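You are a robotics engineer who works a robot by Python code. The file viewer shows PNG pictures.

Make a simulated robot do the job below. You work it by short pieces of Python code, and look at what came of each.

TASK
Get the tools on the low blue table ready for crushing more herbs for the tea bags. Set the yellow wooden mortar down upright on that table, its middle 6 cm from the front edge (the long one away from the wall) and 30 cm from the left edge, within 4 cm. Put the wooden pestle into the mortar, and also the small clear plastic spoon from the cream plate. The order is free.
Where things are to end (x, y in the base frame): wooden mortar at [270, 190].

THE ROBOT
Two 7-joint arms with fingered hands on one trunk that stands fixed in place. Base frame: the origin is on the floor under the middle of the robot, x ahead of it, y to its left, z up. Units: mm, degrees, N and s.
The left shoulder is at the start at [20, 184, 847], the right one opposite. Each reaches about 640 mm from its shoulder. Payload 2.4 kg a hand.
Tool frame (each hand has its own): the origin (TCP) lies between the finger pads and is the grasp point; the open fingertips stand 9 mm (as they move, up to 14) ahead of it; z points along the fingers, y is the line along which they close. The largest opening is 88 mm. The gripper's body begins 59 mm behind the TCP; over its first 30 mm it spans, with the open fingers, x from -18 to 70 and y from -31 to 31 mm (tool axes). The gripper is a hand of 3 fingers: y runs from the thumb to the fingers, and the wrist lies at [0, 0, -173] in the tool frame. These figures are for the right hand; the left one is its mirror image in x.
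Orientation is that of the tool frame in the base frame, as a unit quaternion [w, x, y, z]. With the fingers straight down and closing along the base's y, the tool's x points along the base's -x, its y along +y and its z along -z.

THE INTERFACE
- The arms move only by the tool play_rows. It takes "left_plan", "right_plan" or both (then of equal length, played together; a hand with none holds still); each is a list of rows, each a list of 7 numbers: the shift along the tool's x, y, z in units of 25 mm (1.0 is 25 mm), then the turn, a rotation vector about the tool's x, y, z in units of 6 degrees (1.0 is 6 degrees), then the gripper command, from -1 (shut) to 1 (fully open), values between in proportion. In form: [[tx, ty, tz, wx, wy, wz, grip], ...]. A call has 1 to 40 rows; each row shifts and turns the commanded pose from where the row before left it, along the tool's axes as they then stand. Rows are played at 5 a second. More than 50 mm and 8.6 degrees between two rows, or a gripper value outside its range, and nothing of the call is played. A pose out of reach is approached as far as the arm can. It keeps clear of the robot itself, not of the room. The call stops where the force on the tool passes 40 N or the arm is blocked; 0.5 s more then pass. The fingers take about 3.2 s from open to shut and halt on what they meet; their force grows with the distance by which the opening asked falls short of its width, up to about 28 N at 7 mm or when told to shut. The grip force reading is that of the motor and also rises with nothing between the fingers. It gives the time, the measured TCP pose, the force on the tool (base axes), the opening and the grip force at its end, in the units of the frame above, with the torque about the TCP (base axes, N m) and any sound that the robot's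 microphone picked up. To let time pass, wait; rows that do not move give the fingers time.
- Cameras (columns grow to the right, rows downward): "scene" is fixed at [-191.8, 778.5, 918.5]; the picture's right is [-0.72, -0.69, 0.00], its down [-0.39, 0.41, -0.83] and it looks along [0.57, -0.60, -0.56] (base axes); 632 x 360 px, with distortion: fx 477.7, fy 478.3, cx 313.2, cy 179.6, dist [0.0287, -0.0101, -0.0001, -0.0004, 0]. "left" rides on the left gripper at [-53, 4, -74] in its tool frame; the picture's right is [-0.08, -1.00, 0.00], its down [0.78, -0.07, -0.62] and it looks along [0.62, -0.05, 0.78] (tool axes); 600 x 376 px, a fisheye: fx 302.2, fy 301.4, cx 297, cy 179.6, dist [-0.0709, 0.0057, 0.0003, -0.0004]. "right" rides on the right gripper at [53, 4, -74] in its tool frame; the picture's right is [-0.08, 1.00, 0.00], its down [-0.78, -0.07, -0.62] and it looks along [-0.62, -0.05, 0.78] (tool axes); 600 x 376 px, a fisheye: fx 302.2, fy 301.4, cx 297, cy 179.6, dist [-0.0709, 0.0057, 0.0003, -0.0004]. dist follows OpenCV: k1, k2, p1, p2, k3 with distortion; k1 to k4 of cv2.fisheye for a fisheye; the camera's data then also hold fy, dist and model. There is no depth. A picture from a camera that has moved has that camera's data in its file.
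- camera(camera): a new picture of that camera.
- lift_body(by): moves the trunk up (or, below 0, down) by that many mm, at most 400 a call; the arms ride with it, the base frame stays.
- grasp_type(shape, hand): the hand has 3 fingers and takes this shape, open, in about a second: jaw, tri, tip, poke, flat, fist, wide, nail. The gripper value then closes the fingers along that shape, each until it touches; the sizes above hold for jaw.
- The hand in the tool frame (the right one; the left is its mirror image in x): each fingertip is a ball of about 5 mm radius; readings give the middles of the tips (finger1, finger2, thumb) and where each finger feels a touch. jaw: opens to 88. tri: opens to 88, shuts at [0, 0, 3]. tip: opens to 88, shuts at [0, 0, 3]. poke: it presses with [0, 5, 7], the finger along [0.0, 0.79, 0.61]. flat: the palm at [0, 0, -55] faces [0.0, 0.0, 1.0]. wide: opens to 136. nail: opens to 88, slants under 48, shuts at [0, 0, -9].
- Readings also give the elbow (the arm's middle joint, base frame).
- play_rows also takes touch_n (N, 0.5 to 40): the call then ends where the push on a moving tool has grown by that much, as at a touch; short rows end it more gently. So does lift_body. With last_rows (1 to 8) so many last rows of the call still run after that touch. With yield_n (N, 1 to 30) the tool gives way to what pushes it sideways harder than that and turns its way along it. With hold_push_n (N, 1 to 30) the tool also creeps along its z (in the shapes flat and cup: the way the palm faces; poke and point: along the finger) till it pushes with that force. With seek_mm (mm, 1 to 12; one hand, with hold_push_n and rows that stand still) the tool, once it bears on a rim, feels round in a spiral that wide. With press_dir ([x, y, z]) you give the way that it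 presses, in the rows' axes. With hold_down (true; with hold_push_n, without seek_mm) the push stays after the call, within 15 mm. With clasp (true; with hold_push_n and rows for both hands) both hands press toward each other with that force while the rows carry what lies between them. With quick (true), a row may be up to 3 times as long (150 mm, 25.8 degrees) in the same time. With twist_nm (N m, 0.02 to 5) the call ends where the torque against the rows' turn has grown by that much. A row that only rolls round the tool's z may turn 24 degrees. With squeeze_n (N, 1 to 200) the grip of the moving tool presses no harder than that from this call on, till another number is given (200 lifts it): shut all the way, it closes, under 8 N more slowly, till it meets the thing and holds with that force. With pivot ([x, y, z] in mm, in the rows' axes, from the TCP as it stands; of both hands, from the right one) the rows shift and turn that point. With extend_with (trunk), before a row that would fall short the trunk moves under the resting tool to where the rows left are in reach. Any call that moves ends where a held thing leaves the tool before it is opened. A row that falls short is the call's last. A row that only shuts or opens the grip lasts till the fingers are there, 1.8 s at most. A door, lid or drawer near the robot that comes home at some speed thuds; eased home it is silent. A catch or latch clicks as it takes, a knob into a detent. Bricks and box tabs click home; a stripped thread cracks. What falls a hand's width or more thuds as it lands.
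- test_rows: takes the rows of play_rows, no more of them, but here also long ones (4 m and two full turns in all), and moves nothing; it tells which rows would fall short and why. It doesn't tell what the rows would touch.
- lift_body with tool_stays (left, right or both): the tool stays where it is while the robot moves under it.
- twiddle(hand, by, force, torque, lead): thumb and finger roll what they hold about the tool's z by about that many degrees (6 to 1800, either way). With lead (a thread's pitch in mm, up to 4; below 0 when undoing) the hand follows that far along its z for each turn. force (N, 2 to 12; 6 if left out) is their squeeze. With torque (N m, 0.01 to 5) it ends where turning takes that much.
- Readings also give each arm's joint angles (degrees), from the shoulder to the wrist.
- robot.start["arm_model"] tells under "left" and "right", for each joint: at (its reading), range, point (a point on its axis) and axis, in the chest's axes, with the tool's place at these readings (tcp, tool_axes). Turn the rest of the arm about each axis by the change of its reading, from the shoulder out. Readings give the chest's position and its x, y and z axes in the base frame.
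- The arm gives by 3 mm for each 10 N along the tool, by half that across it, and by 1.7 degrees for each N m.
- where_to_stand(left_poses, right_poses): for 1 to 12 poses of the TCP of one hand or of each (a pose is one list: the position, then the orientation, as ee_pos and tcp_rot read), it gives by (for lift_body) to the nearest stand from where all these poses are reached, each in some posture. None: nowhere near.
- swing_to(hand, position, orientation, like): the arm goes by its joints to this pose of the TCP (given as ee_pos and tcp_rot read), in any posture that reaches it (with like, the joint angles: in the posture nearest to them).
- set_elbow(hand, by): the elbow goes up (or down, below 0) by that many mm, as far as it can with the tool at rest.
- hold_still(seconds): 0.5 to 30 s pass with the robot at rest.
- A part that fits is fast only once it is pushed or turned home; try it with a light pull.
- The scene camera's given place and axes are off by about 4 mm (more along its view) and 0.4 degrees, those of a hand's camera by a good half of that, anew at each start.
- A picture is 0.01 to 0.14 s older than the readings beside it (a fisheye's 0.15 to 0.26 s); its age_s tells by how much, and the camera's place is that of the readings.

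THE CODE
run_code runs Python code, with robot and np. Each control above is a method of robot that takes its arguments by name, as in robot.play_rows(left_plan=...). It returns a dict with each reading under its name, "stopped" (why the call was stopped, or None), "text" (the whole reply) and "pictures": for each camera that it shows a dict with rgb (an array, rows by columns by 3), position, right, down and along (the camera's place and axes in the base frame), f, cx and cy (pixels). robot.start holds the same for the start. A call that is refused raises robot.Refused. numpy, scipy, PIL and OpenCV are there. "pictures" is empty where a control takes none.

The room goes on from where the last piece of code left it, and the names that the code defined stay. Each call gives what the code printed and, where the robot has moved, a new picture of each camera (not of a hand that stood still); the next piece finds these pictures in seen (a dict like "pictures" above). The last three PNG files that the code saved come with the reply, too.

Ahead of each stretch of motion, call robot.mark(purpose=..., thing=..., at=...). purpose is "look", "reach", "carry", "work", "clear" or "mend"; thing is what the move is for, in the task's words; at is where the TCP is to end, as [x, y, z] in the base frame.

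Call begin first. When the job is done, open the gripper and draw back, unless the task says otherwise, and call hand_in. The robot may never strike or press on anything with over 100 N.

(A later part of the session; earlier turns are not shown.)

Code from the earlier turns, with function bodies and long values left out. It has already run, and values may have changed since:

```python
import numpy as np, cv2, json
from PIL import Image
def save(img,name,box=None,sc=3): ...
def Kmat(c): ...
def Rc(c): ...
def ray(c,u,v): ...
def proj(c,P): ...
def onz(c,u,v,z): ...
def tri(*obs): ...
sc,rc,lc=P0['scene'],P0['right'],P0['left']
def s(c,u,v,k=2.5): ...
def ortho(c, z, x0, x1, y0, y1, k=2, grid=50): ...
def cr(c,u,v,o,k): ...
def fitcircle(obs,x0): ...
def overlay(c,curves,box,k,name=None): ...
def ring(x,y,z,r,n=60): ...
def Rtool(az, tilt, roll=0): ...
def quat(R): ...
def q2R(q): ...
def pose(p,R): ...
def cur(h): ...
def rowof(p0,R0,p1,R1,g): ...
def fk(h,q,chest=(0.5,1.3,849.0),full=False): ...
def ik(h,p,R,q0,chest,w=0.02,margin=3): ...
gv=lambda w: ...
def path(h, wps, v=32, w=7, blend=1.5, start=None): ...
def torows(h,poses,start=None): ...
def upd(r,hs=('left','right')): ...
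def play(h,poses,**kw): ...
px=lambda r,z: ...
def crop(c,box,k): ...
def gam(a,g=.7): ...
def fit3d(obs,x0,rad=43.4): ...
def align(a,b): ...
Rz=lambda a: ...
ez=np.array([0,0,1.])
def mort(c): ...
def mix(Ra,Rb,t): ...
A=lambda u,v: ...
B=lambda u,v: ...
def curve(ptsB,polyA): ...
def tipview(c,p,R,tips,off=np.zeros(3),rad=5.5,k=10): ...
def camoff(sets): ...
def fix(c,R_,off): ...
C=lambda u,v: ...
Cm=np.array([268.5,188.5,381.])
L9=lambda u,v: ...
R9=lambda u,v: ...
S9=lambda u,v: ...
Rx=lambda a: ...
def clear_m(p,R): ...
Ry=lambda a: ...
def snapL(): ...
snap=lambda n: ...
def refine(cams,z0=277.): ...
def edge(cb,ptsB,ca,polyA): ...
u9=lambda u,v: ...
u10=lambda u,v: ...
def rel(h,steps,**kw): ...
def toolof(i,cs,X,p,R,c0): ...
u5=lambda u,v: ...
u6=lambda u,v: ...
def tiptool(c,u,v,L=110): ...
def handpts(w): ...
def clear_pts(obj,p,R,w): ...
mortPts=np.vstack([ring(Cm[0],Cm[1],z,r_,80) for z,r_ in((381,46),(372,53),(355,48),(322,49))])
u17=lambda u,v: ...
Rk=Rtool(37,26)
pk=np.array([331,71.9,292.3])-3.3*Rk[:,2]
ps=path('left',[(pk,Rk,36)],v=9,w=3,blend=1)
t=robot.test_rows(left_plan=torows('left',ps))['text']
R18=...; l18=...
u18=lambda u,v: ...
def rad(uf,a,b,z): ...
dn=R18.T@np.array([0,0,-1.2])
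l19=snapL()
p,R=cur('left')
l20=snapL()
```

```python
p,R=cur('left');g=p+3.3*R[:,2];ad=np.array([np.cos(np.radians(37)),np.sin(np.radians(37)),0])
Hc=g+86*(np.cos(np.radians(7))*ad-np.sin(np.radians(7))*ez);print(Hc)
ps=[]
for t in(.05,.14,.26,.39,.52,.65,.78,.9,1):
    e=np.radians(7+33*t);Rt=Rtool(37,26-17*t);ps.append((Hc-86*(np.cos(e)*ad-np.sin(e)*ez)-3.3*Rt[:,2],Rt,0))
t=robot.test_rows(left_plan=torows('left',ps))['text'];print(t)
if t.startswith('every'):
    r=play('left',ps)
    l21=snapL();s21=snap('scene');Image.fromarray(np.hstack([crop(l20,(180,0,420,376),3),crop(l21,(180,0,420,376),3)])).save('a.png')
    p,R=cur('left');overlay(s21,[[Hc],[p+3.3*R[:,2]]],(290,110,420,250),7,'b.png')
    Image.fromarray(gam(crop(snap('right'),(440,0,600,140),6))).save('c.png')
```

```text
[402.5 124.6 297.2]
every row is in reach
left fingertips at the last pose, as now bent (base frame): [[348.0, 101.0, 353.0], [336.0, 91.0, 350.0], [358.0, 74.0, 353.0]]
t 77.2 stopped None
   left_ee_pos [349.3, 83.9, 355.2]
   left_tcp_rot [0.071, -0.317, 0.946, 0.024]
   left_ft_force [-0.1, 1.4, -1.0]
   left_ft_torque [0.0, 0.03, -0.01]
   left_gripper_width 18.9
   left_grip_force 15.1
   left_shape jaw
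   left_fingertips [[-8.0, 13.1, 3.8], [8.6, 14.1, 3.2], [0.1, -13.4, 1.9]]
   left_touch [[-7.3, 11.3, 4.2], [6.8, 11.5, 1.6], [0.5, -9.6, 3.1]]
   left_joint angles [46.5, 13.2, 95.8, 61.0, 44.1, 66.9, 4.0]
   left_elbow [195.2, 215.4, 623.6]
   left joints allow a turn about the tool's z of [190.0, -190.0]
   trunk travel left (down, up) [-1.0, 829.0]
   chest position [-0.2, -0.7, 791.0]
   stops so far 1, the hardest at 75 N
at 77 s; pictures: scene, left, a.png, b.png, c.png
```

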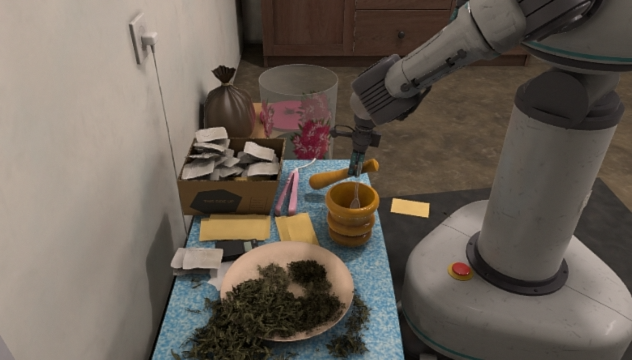

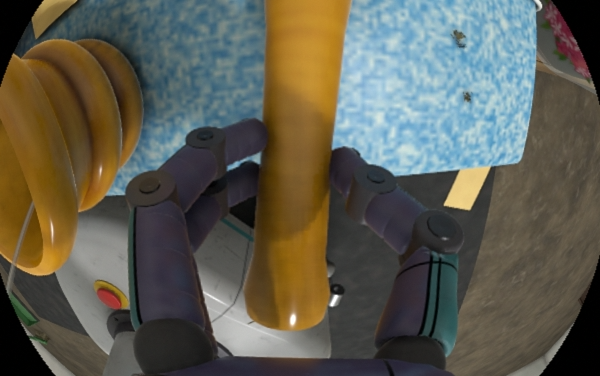

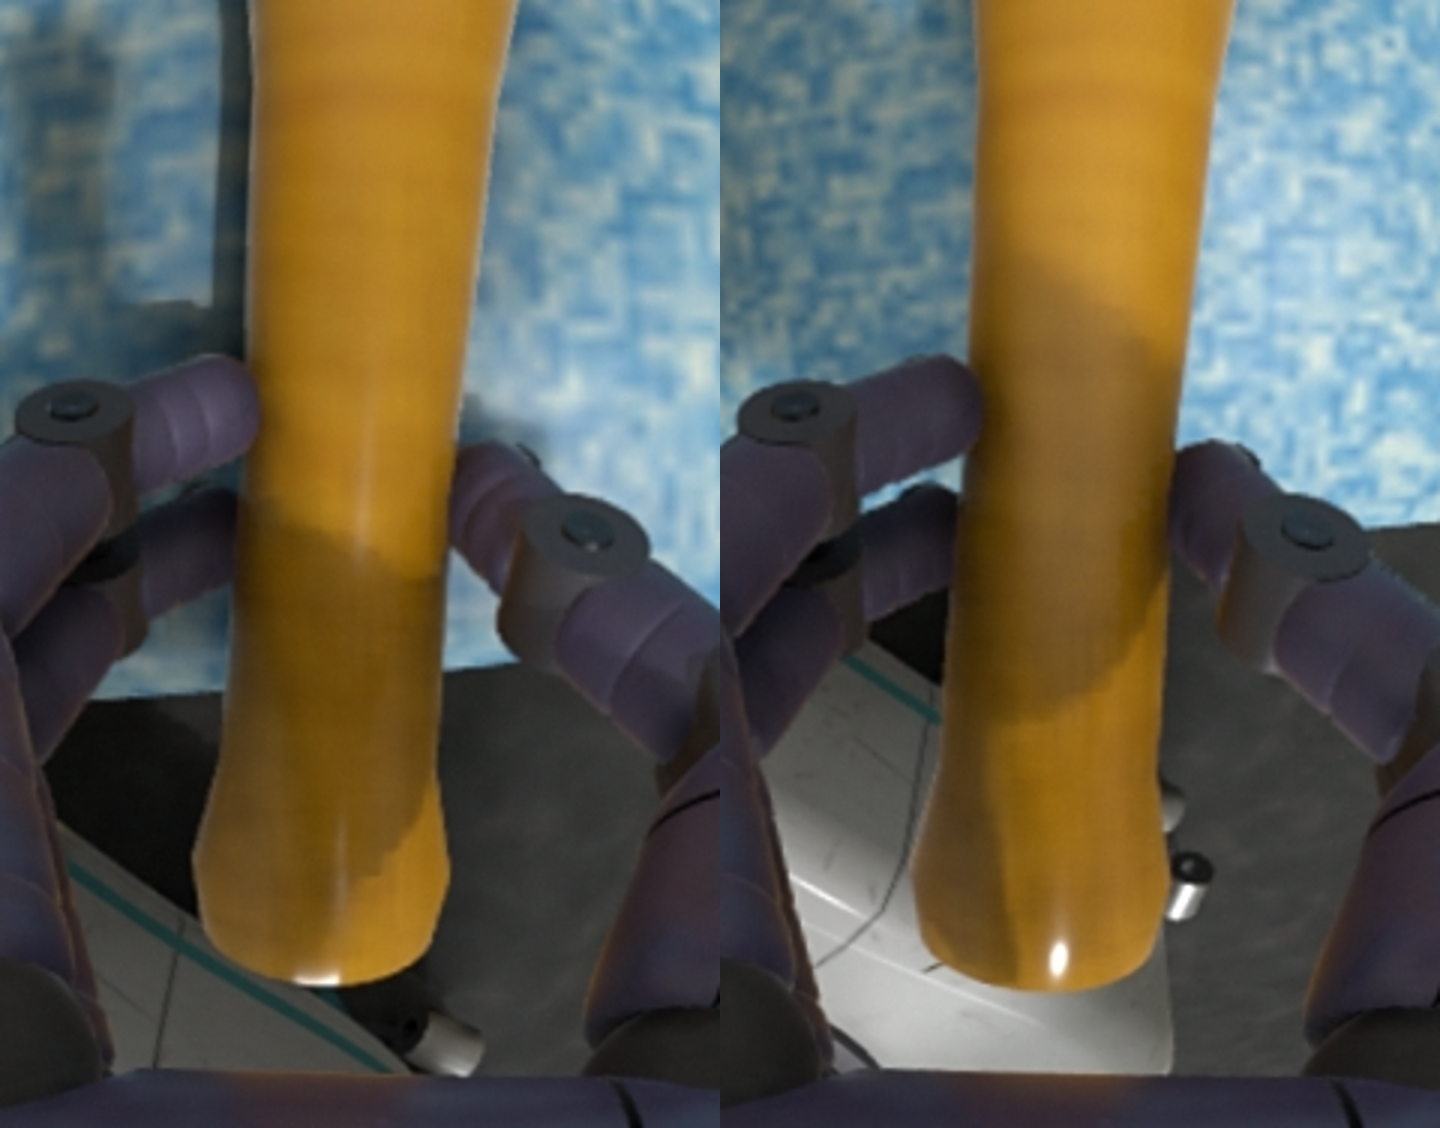

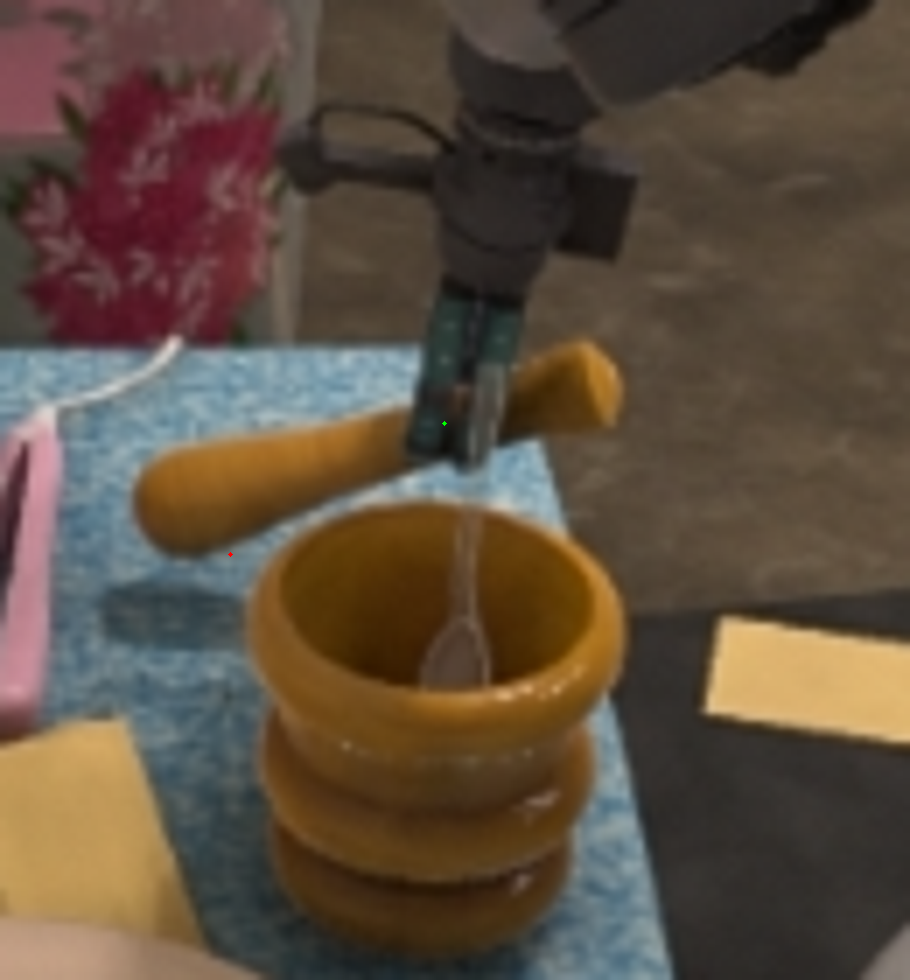

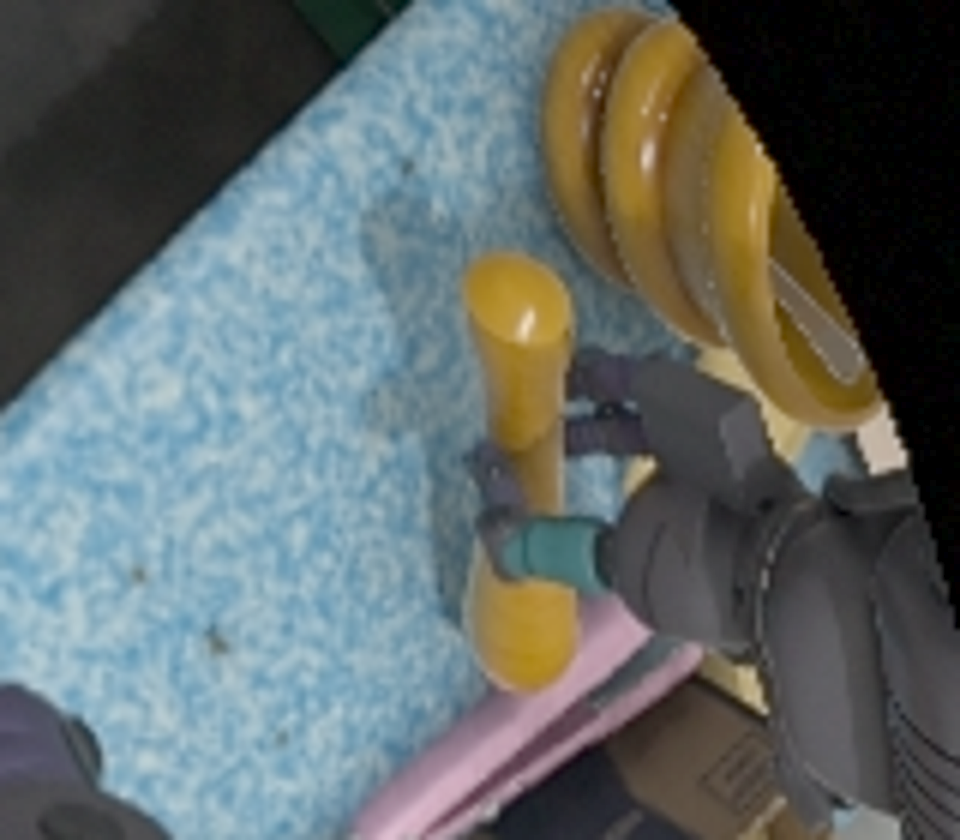

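```python
p,R=cur('left')
r21=snap('right');hc=tri(cr(s21,187,502,(290,110),7),cr(r21,525,640,(440,0),6));print(hc,R.T@(hc[0]-p))
headT=np.array([-72.5,0,50.]);axT=(headT-[0,0,3.3])/np.linalg.norm(headT-[0,0,3.3])
PT=np.array([(*(np.array([0,0,3.3])+s_*axT),r_) for s_,r_ in((-47,15),(-25,11),(0,11),(20,12),(40,14),(60,17),(75,18.5),(86,18.5))])
def clear_p(obj,p,R): return round(float((np.linalg.norm((p+PT[:,:3]@R.T)[:,None]-obj[None],axis=2).min(1)-PT[:,3]).min()))
spLine=np.linspace([268,181,306],[298,129,419],30)
Rf=Rtool(0,-33);Hh=np.array([270,191,412.]);hv=Hh-Rf@headT
ps=path('left',[([352,112,440],Rtool(28,-2),0),([305,178,492],Rtool(8,-24),0),(hv,Rf,0)],v=19,w=5,blend=1.5)
print([(clear_pts(spLine,q[0],q[1],20),clear_p(spLine,*q[:2]),clear_p(mortPts,*q[:2])) for q in ps])
print('end',clear_pts(spLine,hv-[0,0,90],Rf,36),clear_pts(mortPts,hv-[0,0,90],Rf,36))
t=robot.test_rows(left_plan=torows('left',ps+[(hv-[0,0,92],Rf,0)]))['text'];print(len(ps),hv,t)
ok=min(min(clear_pts(spLine,q[0],q[1],20),clear_p(spLine,*q[:2]),clear_p(mortPts,*q[:2])) for q in ps)>10
robot.mark(purpose='carry',thing='wooden pestle',at=[float(x) for x in hv-[0,0,88]])
if t.startswith('every') and ok:
    r=play('left',ps)
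    l22=snapL();s22=snap('scene');r22=snap('right');p,R=cur('left')
    overlay(l22,mort(Cm)[:1]+[[p+R@headT]],(0,0,600,376),2.5,'a.png')
    overlay(s22,mort(Cm)[:1]+[[p+R@headT]],(290,90,420,260),6,'b.png')
    overlay(r22,mort(Cm)[:1]+[[p+R@headT]],(480,0,600,140),6,'c.png')
```

```text
(array([416.4, 131.6, 315.3]), [1.5, 1.5]) [-75.5  -2.4  51.7]
[(28, 69, 69), (23, 63, 66), (15, 52, 63), (18, 41, 62), (26, 37, 64), (31, 38, 67), (33, 40, 66), (36, 41, 61), (44, 42, 55), (49, 45, 48), (55, 48, 41), (62, 49, 33), (69, 45, 23), (75, 39, 16), (83, 34, 18), (92, 35, 27), (97, 38, 33), (98, 39, 35)]
end 41 10
18 [236.4 191.  493.4] every row is in reach
left fingertips at the last pose, as now bent (base frame): [[242.0, 205.0, 394.0], [229.0, 205.0, 403.0], [236.0, 178.0, 399.0]]
t 81.2 stopped None
   left_ee_pos [237.1, 191.3, 492.5]
   left_tcp_rot [-0.287, -0.001, 0.958, 0.0]
   left_ft_force [-0.1, -0.3, -1.3]
   left_ft_torque [-0.01, 0.03, -0.04]
   left_gripper_width 19.0
   left_grip_force 14.4
   left_shape jaw
   left_fingertips [[-8.0, 13.1, 3.8], [8.6, 14.1, 3.2], [0.1, -13.4, 1.9]]
   left_touch [[-6.2, 11.8, 4.3], [6.7, 12.0, 1.9], [0.6, -9.7, 2.6]]
   left_joint angles [57.2, 46.4, 99.3, 95.8, 91.3, 99.7, -40.3]
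   left_elbow [176.7, 340.6, 693.7]
   left joints allow a turn about the tool's z of [130.0, -210.0]
   trunk travel left (down, up) [-1.0, 829.0]
   chest position [-0.2, -0.7, 790.8]
   stops so far 1, the hardest at 75 N
at 81 s; pictures: scene, left, a.png, b.png, c.png
```

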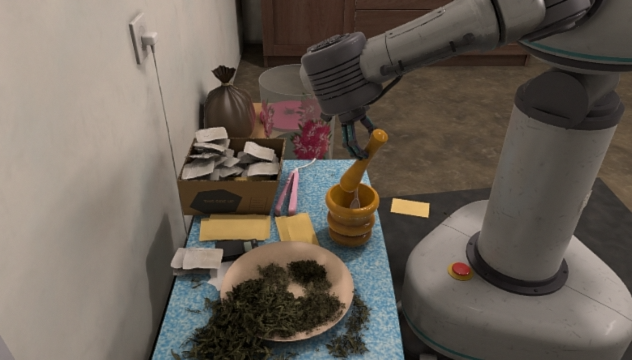

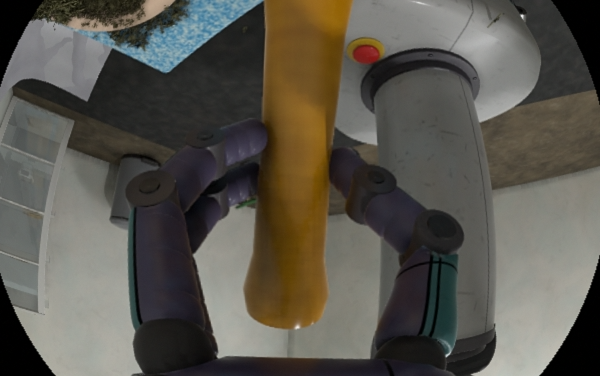

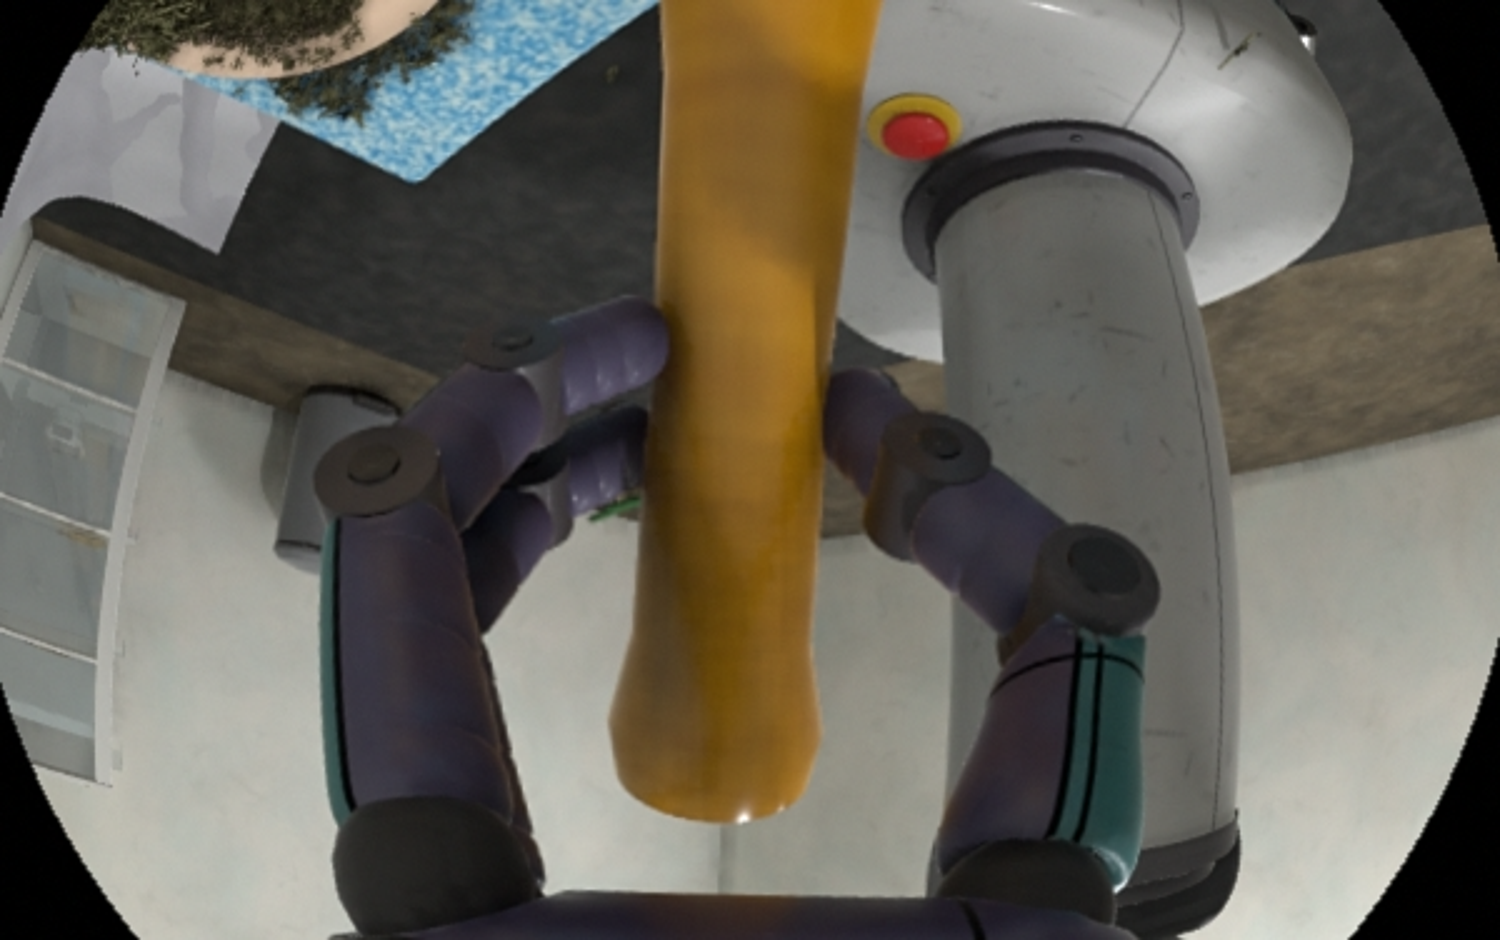

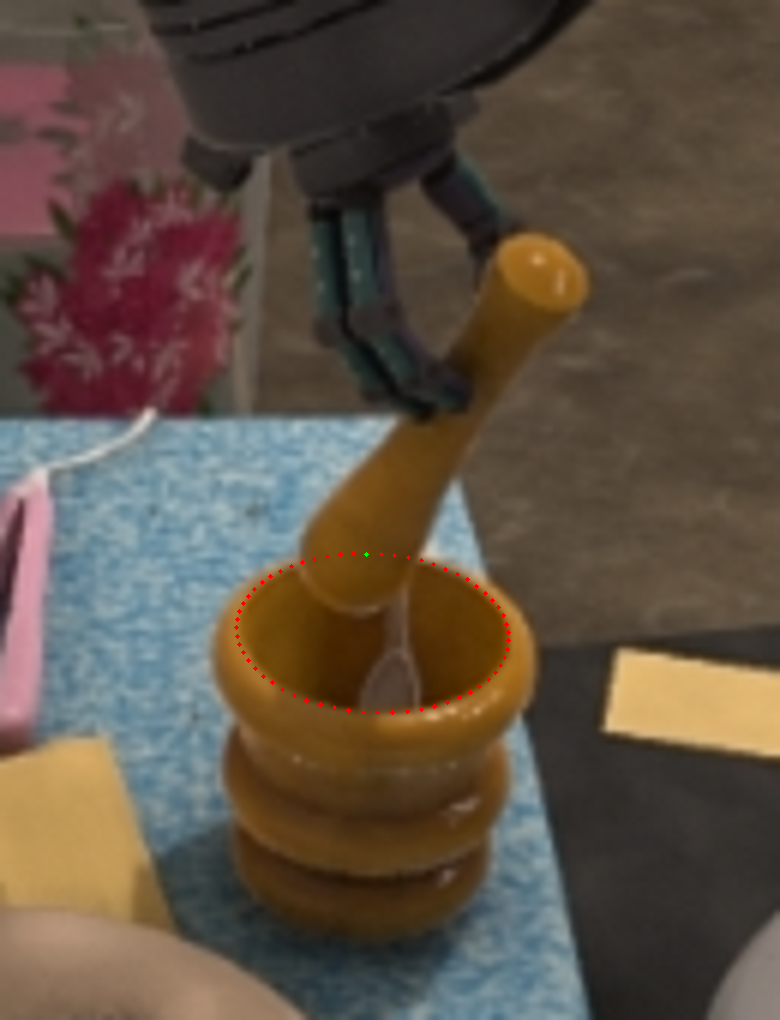

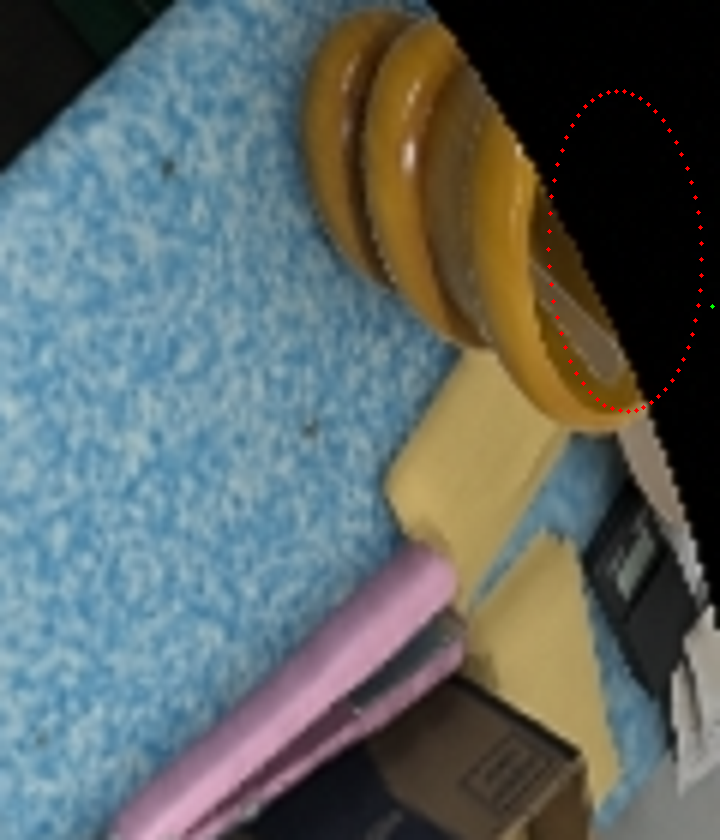

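```python
p,R=cur('left')
dz=np.cumsum([4,7,7,7,7,7,7,6,5,4,3,3,3,2,2,2,2,2,2,2,2,2,2,2,2])
r=play('left',[(p+np.array([-5,-2,0])*min(1,z/45)-[0,0,z],R,0) for z in dz],touch_n=1.8)
l23=snapL();s23=snap('scene');r23=snap('right');p,R=cur('left');print(p+R@headT)
Image.fromarray(crop(l23,(0,0,600,376),2.5)).save('a.png')
Image.fromarray(gam(overlay(s23,mort(Cm)[:1],(290,110,420,260),7))).save('b.png')
Image.fromarray(np.hstack([crop(r22,(510,0,600,90),8),crop(r23,(510,0,600,90),8)])).save('c.png')
```

```text
t 86.6 stopped stopped in row 22 (left hand): the force on the tool changed by as much as was asked; the commanded pose now lies on the row's line, as far along as the tool got
   left_ee_pos [231.5, 189.0, 408.7]
   left_tcp_rot [-0.287, -0.001, 0.958, 0.001]
   left_ft_force [-0.7, -0.4, 0.6]
   left_ft_torque [-0.02, 0.0, 0.01]
   left_gripper_width 19.5
   left_grip_force 14.9
   left_shape jaw
   left_fingertips [[-8.0, 13.1, 3.8], [8.6, 14.1, 3.2], [0.1, -13.4, 1.9]]
   left_touch [[-6.8, 12.3, 3.6], [6.6, 12.1, 2.4], [-0.1, -10.1, 3.0]]
   left_joint angles [50.2, 38.7, 93.5, 79.5, 85.0, 88.5, -49.1]
   left_elbow [175.5, 312.3, 663.4]
   left joints allow a turn about the tool's z of [120.0, -220.0]
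   trunk travel left (down, up) [-1.0, 829.0]
   chest position [-0.2, -0.7, 790.8]
   stops so far 1, the hardest at 75 N
   stopped in row 22 (left hand) the force on the tool changed by as much as was asked; the commanded pose now lies on the row's line, as far along as the tool got
[264.6 189.2 327.1]
at 87 s; pictures: scene, left, a.png, b.png, c.png
```

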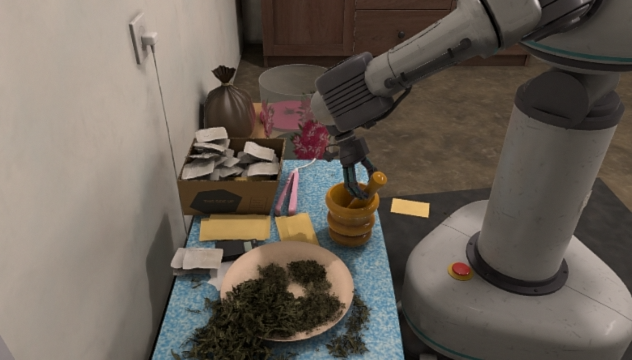

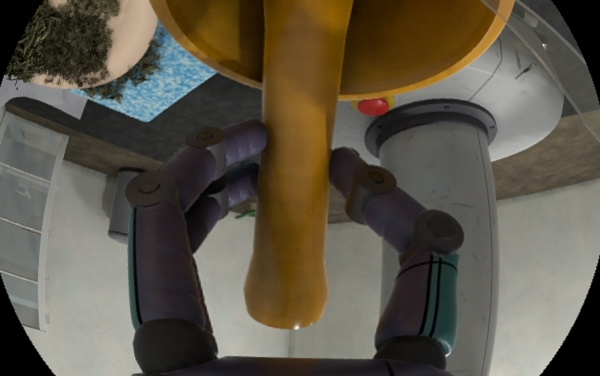

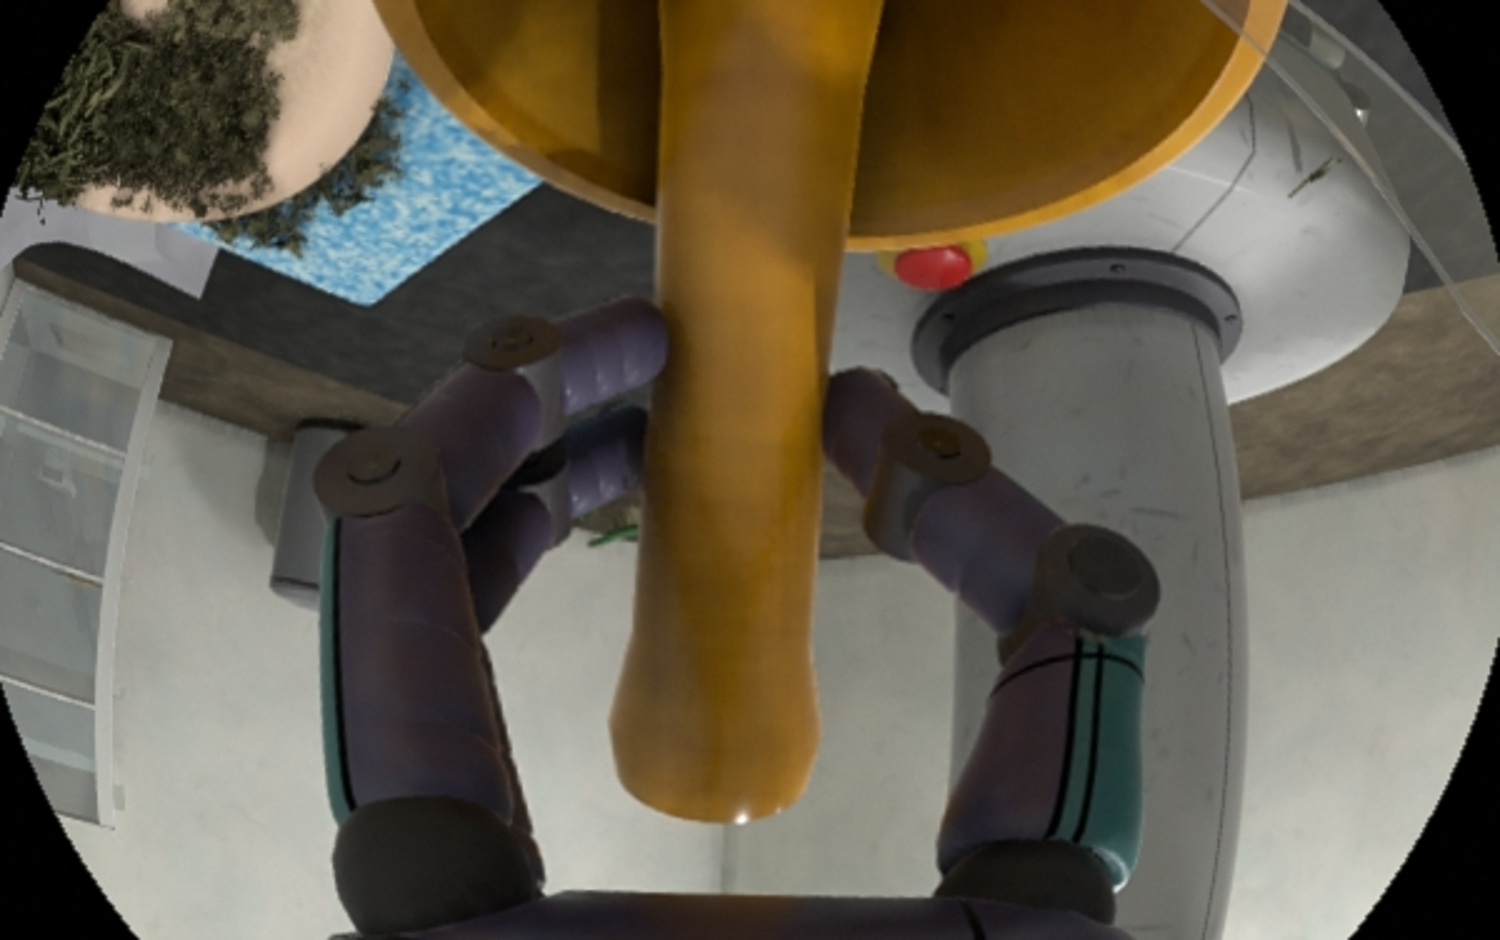

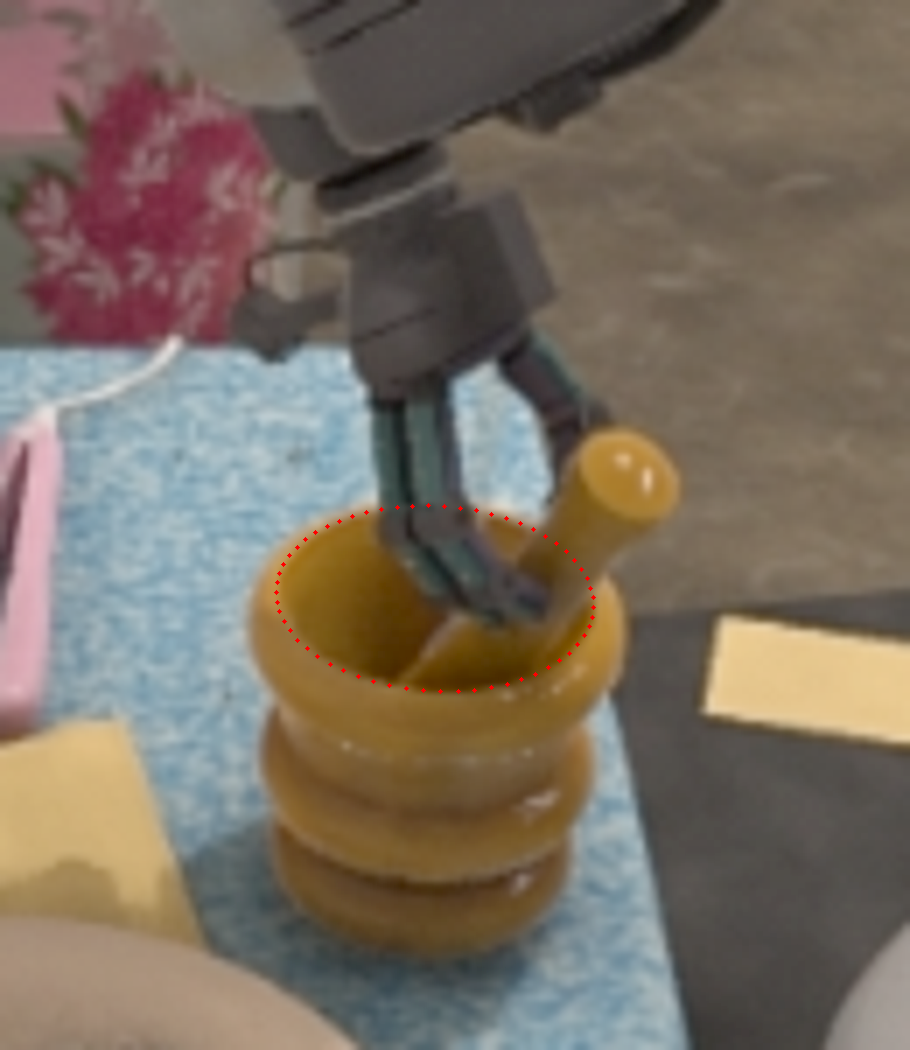

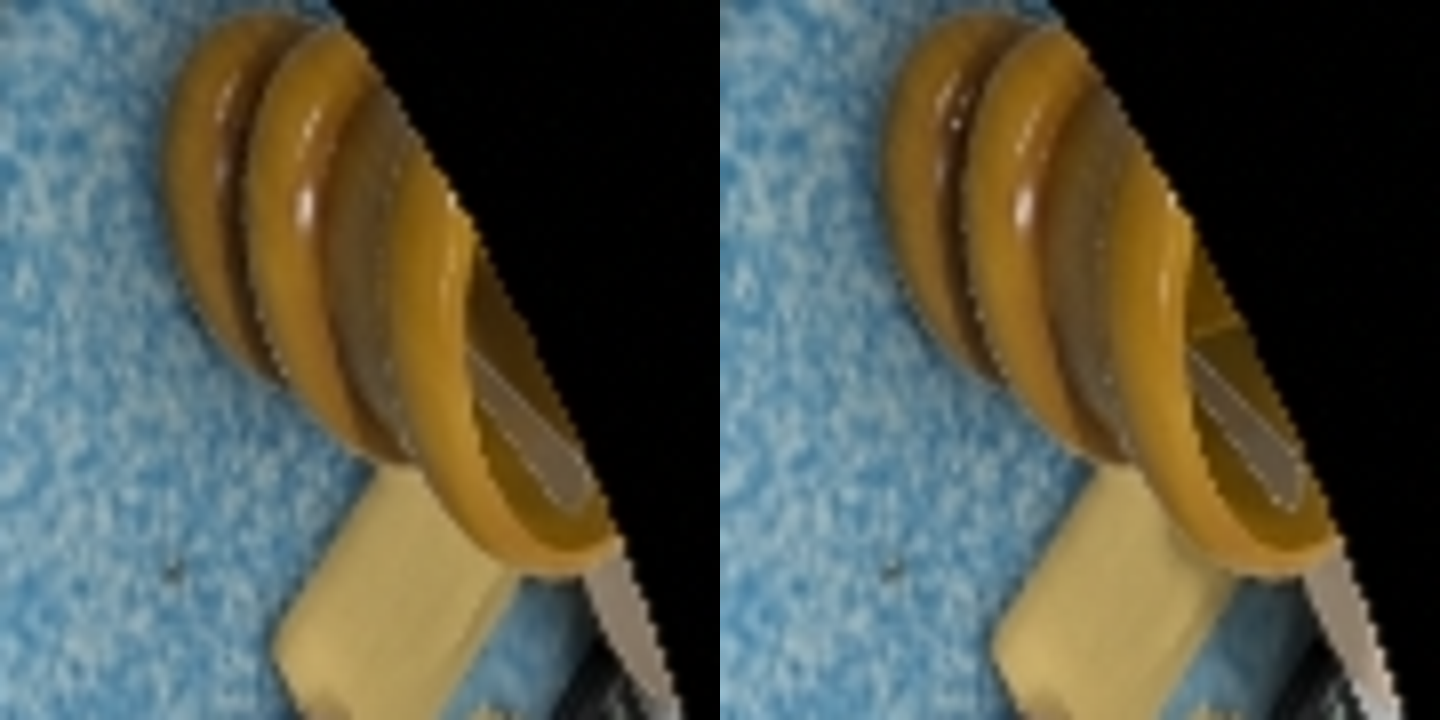

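```python
p,R=cur('left')
robot.mark(purpose='clear',thing='wooden pestle',at=[285,275,560])
r=rel('left',[(0,0,0,g) for g in(17,21,25,30,36,42)])
l24=snapL();s24=snap('scene')
Image.fromarray(gam(crop(s24,(290,110,420,260),7))).save('b.png')
```

```text
t 89.0 stopped None
   left_ee_pos [231.6, 189.0, 408.6]
   left_tcp_rot [-0.287, -0.001, 0.958, 0.001]
   left_ft_force [0.1, 0.0, 0.2]
   left_mean force [-0.43, -0.02, 0.21]
   left_ft_torque [0.01, 0.0, -0.02]
   left_gripper_width 41.5
   left_grip_force 0.1
   left_shape jaw
   left_fingertips [[-7.5, 26.1, 3.4], [7.4, 26.2, 2.7], [0.0, -27.4, 3.0]]
   left_joint angles [50.2, 38.7, 93.5, 79.5, 85.0, 88.5, -49.2]
   left_elbow [175.5, 312.3, 663.4]
   left joints allow a turn about the tool's z of [120.0, -220.0]
   trunk travel left (down, up) [-1.0, 829.0]
   chest position [-0.2, -0.7, 790.8]
   stops so far 1, the hardest at 75 N
at 89 s; pictures: scene, left, b.png
```

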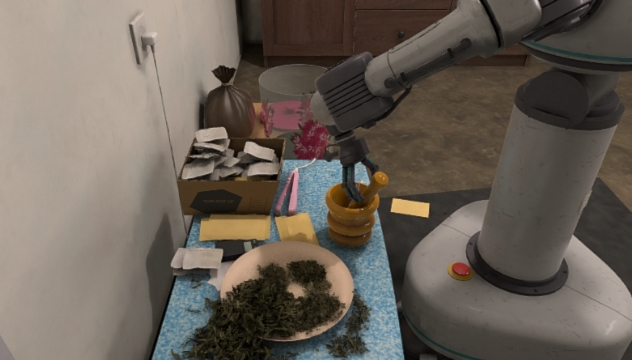

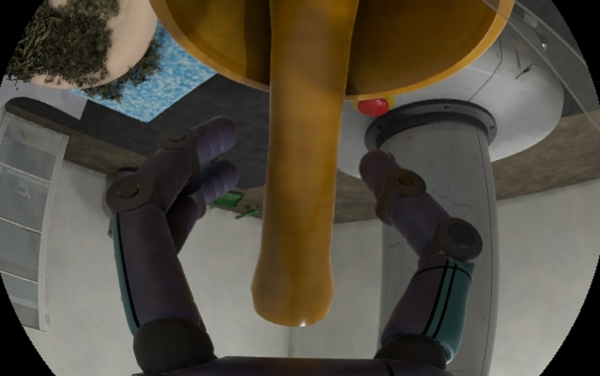

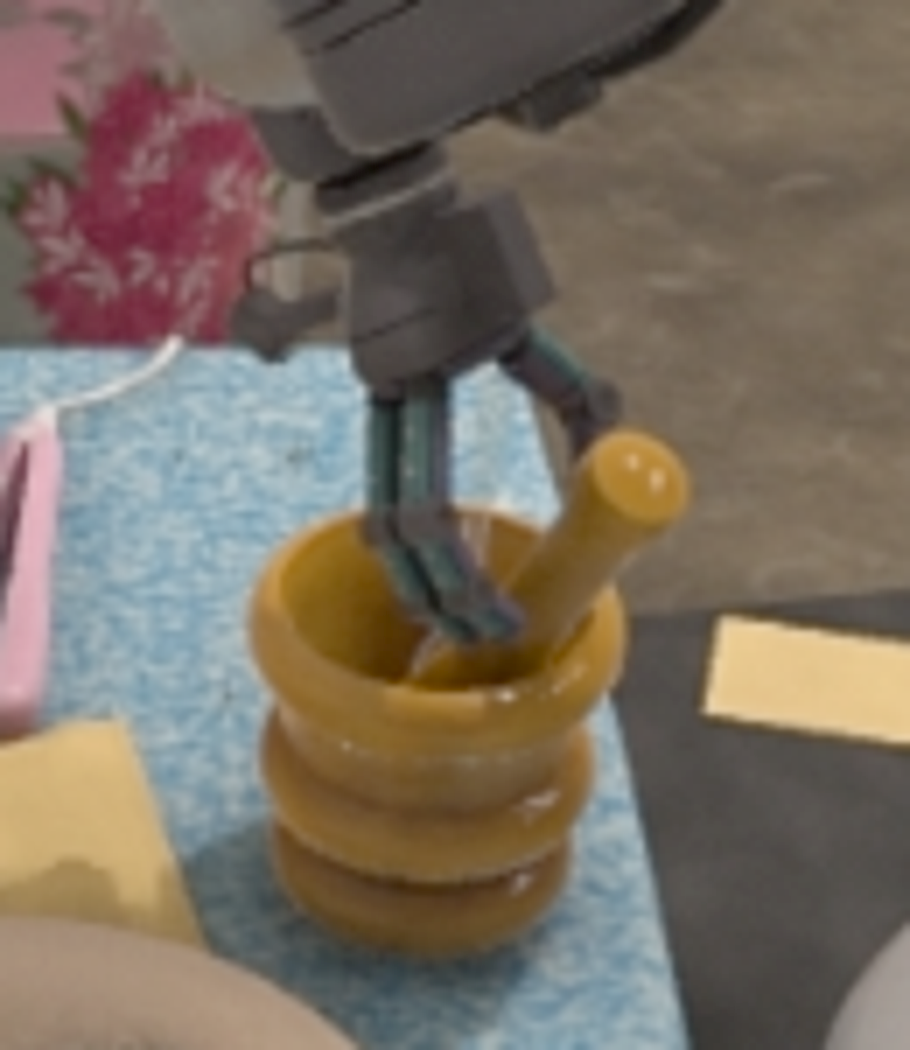

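```python
p,R=cur('left')
ps=path('left',[(p+[30,0,65],R,50),([305,255,570],Rtool(0,-5),88)],v=24,w=6,blend=1.2)
t=robot.test_rows(left_plan=torows('left',ps))['text'];print(t,[clear_pts(spLine,*q) for q in ps])
robot.mark(purpose='clear',thing='wooden pestle',at=[305,255,570])
if t.startswith('every'): r=play('left',ps)
l25=snapL();s25=snap('scene')
Image.fromarray(gam(overlay(l25,[ring(270,190,381,43.4)],(200,0,500,230),5))).save('a.png')
Image.fromarray(gam(np.hstack([crop(sc,(130,110,420,360),3.3),crop(s25,(130,110,420,360),3.3)]))).save('b.png')
FL,FR=np.array([11,362.]),np.array([431,-64.]);e=(FR-FL)/np.linalg.norm(FR-FL);v=np.array([269,187])-FL
print('from left',v@e,'from front',e[0]*v[1]-e[1]*v[0])
```

```text
every row is in reach
left fingertips at the last pose, as now bent (base frame): [[312.0, 281.0, 567.0], [296.0, 281.0, 569.0], [304.0, 228.0, 568.0]] [46, 49, 53, 61, 71, 84, 99, 115, 131, 146, 156, 159]
t 91.8 stopped None
   left_ee_pos [304.6, 254.9, 570.7]
   left_tcp_rot [-0.04, -0.001, 0.999, 0.0]
   left_ft_force [0.6, 0.7, 0.2]
   left_ft_torque [0.01, -0.01, 0.03]
   left_gripper_width 87.7
   left_grip_force 0.0
   left_shape jaw
   left_fingertips [[-8.1, 48.7, 3.9], [7.4, 49.3, 4.4], [-0.4, -50.1, 3.7]]
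   left_joint angles [69.2, 64.2, 104.9, 109.1, 83.5, 92.5, -46.1]
   left_elbow [143.2, 390.8, 747.6]
   left joints allow a turn about the tool's z of [120.0, -220.0]
   trunk travel left (down, up) [-1.0, 829.0]
   chest position [-0.2, -0.7, 790.6]
   stops so far 1, the hardest at 75 N
from left 305.75330660279275 from front 60.859802016261966
at 92 s; pictures: scene, left, a.png, b.png
```

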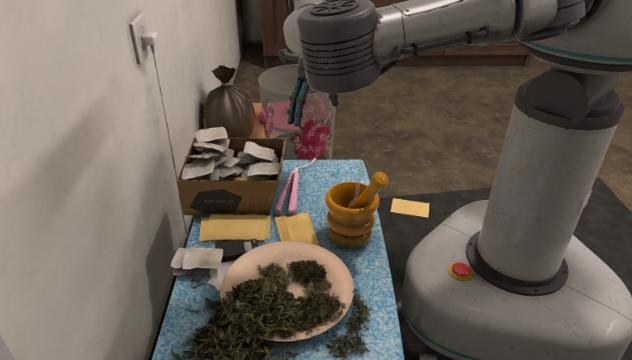

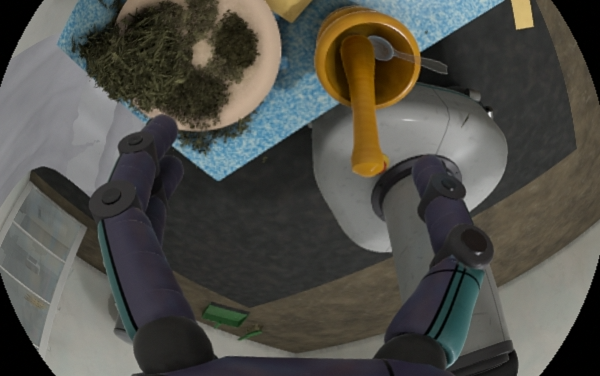

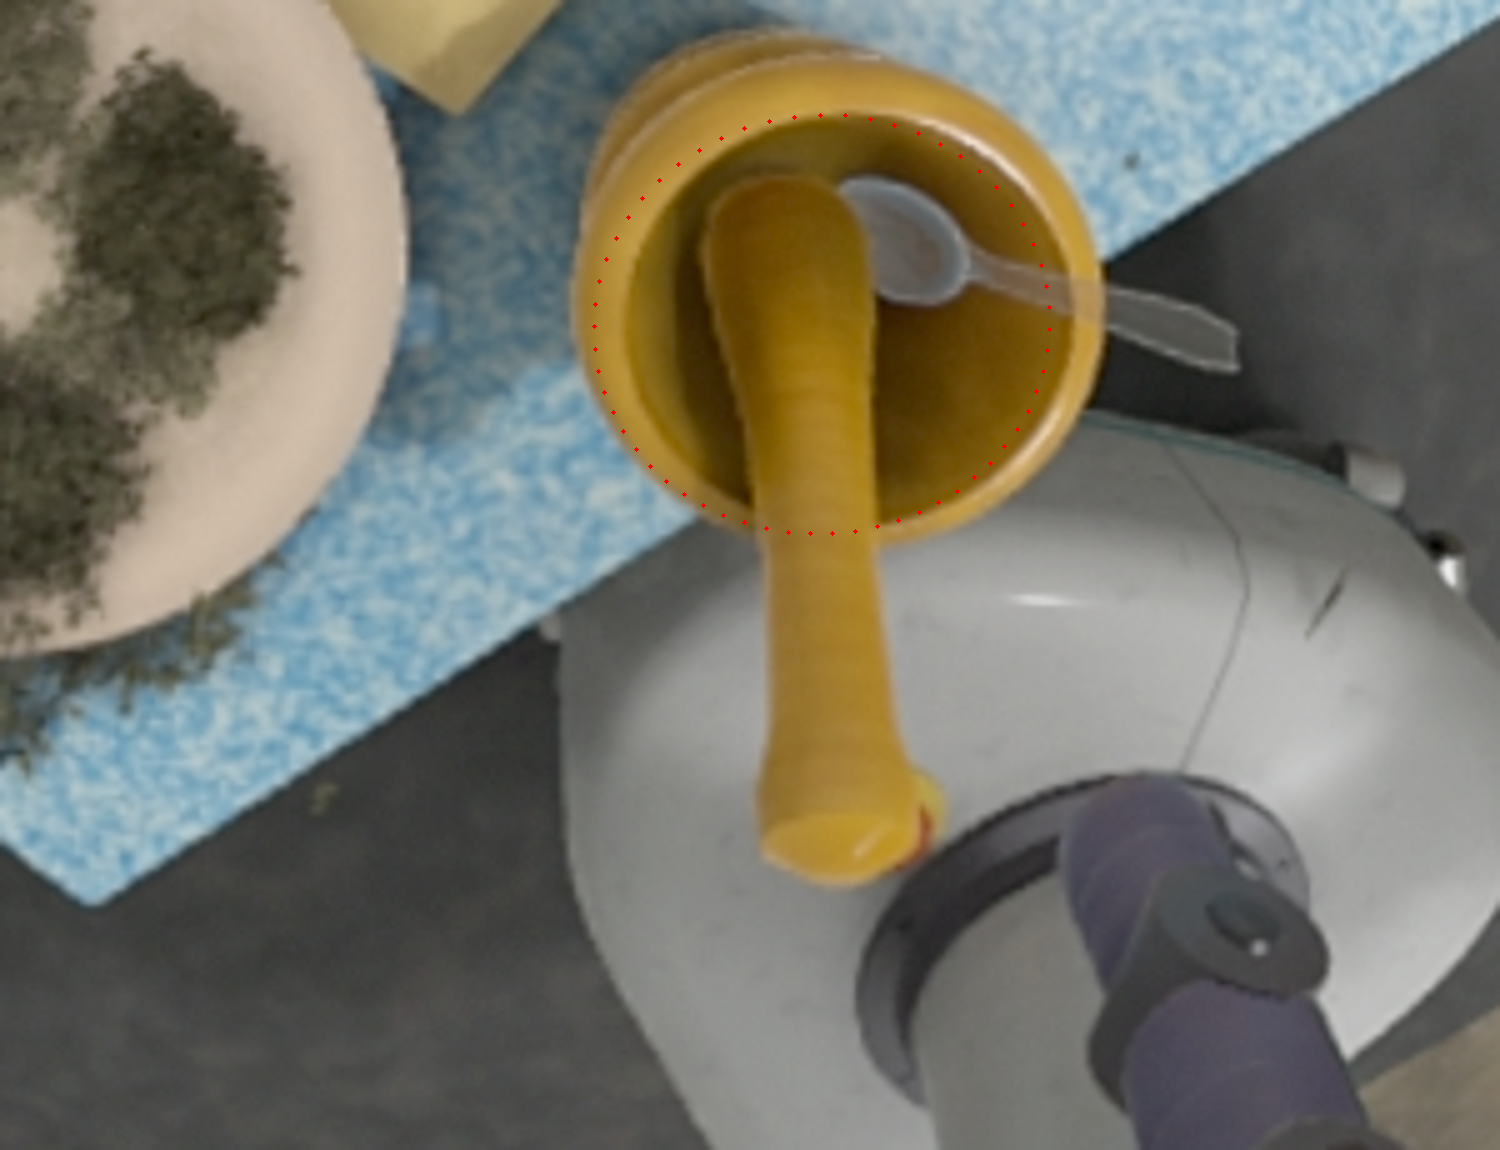

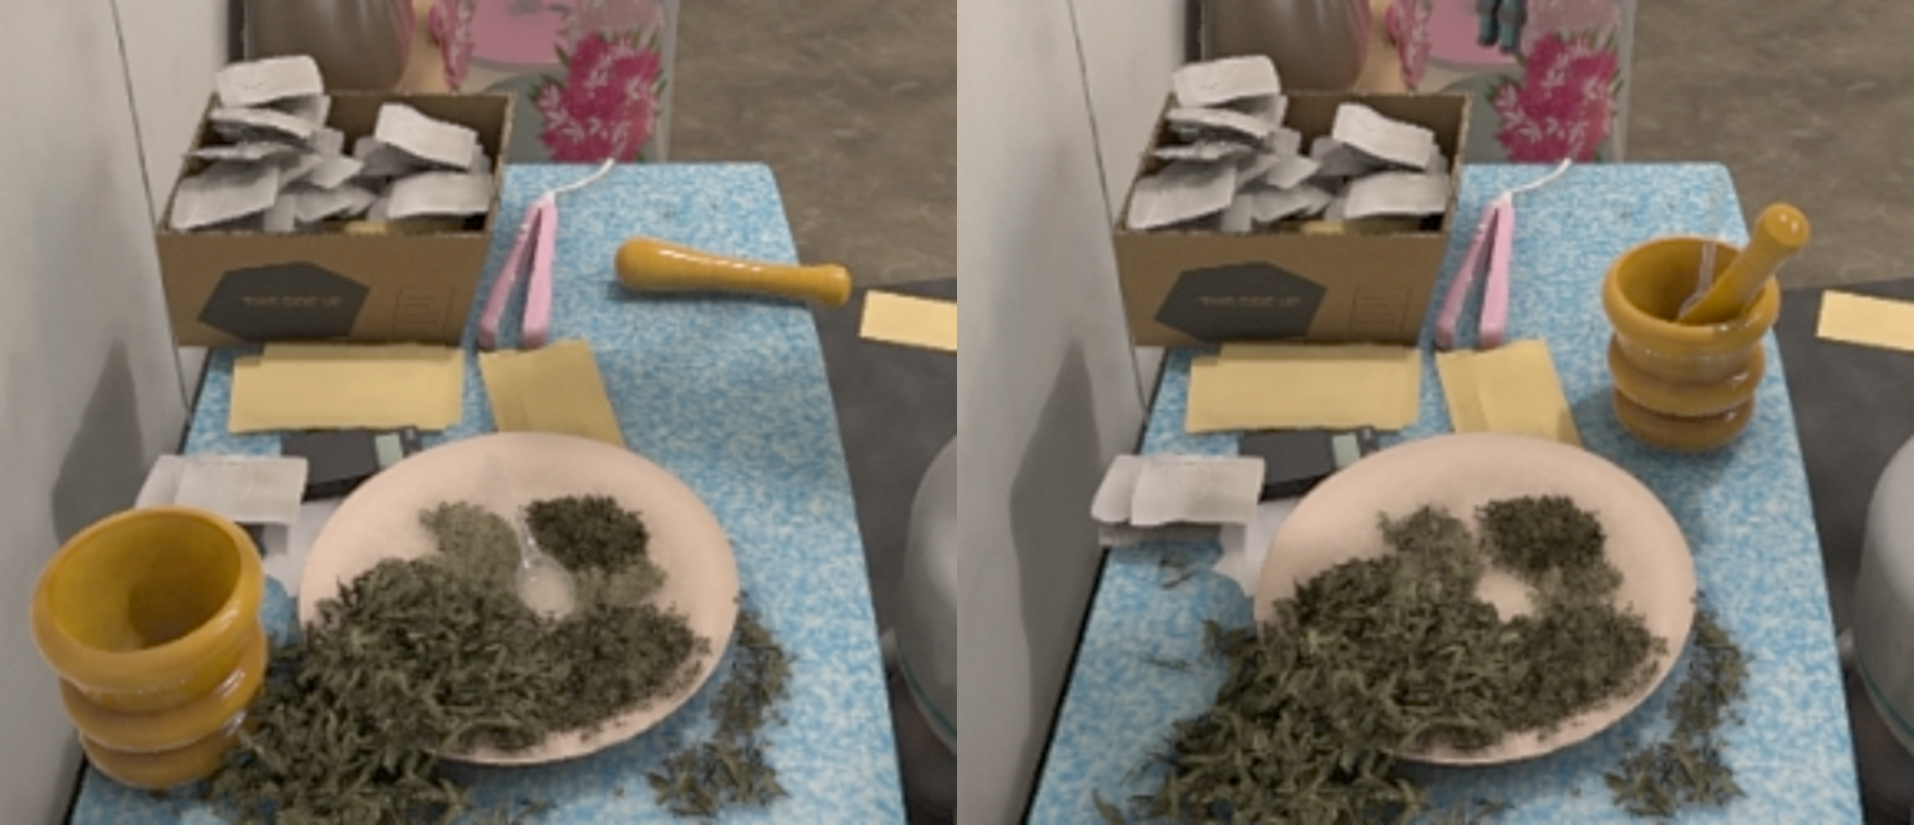

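Request:
hand_in()

```text
Handed in.
```

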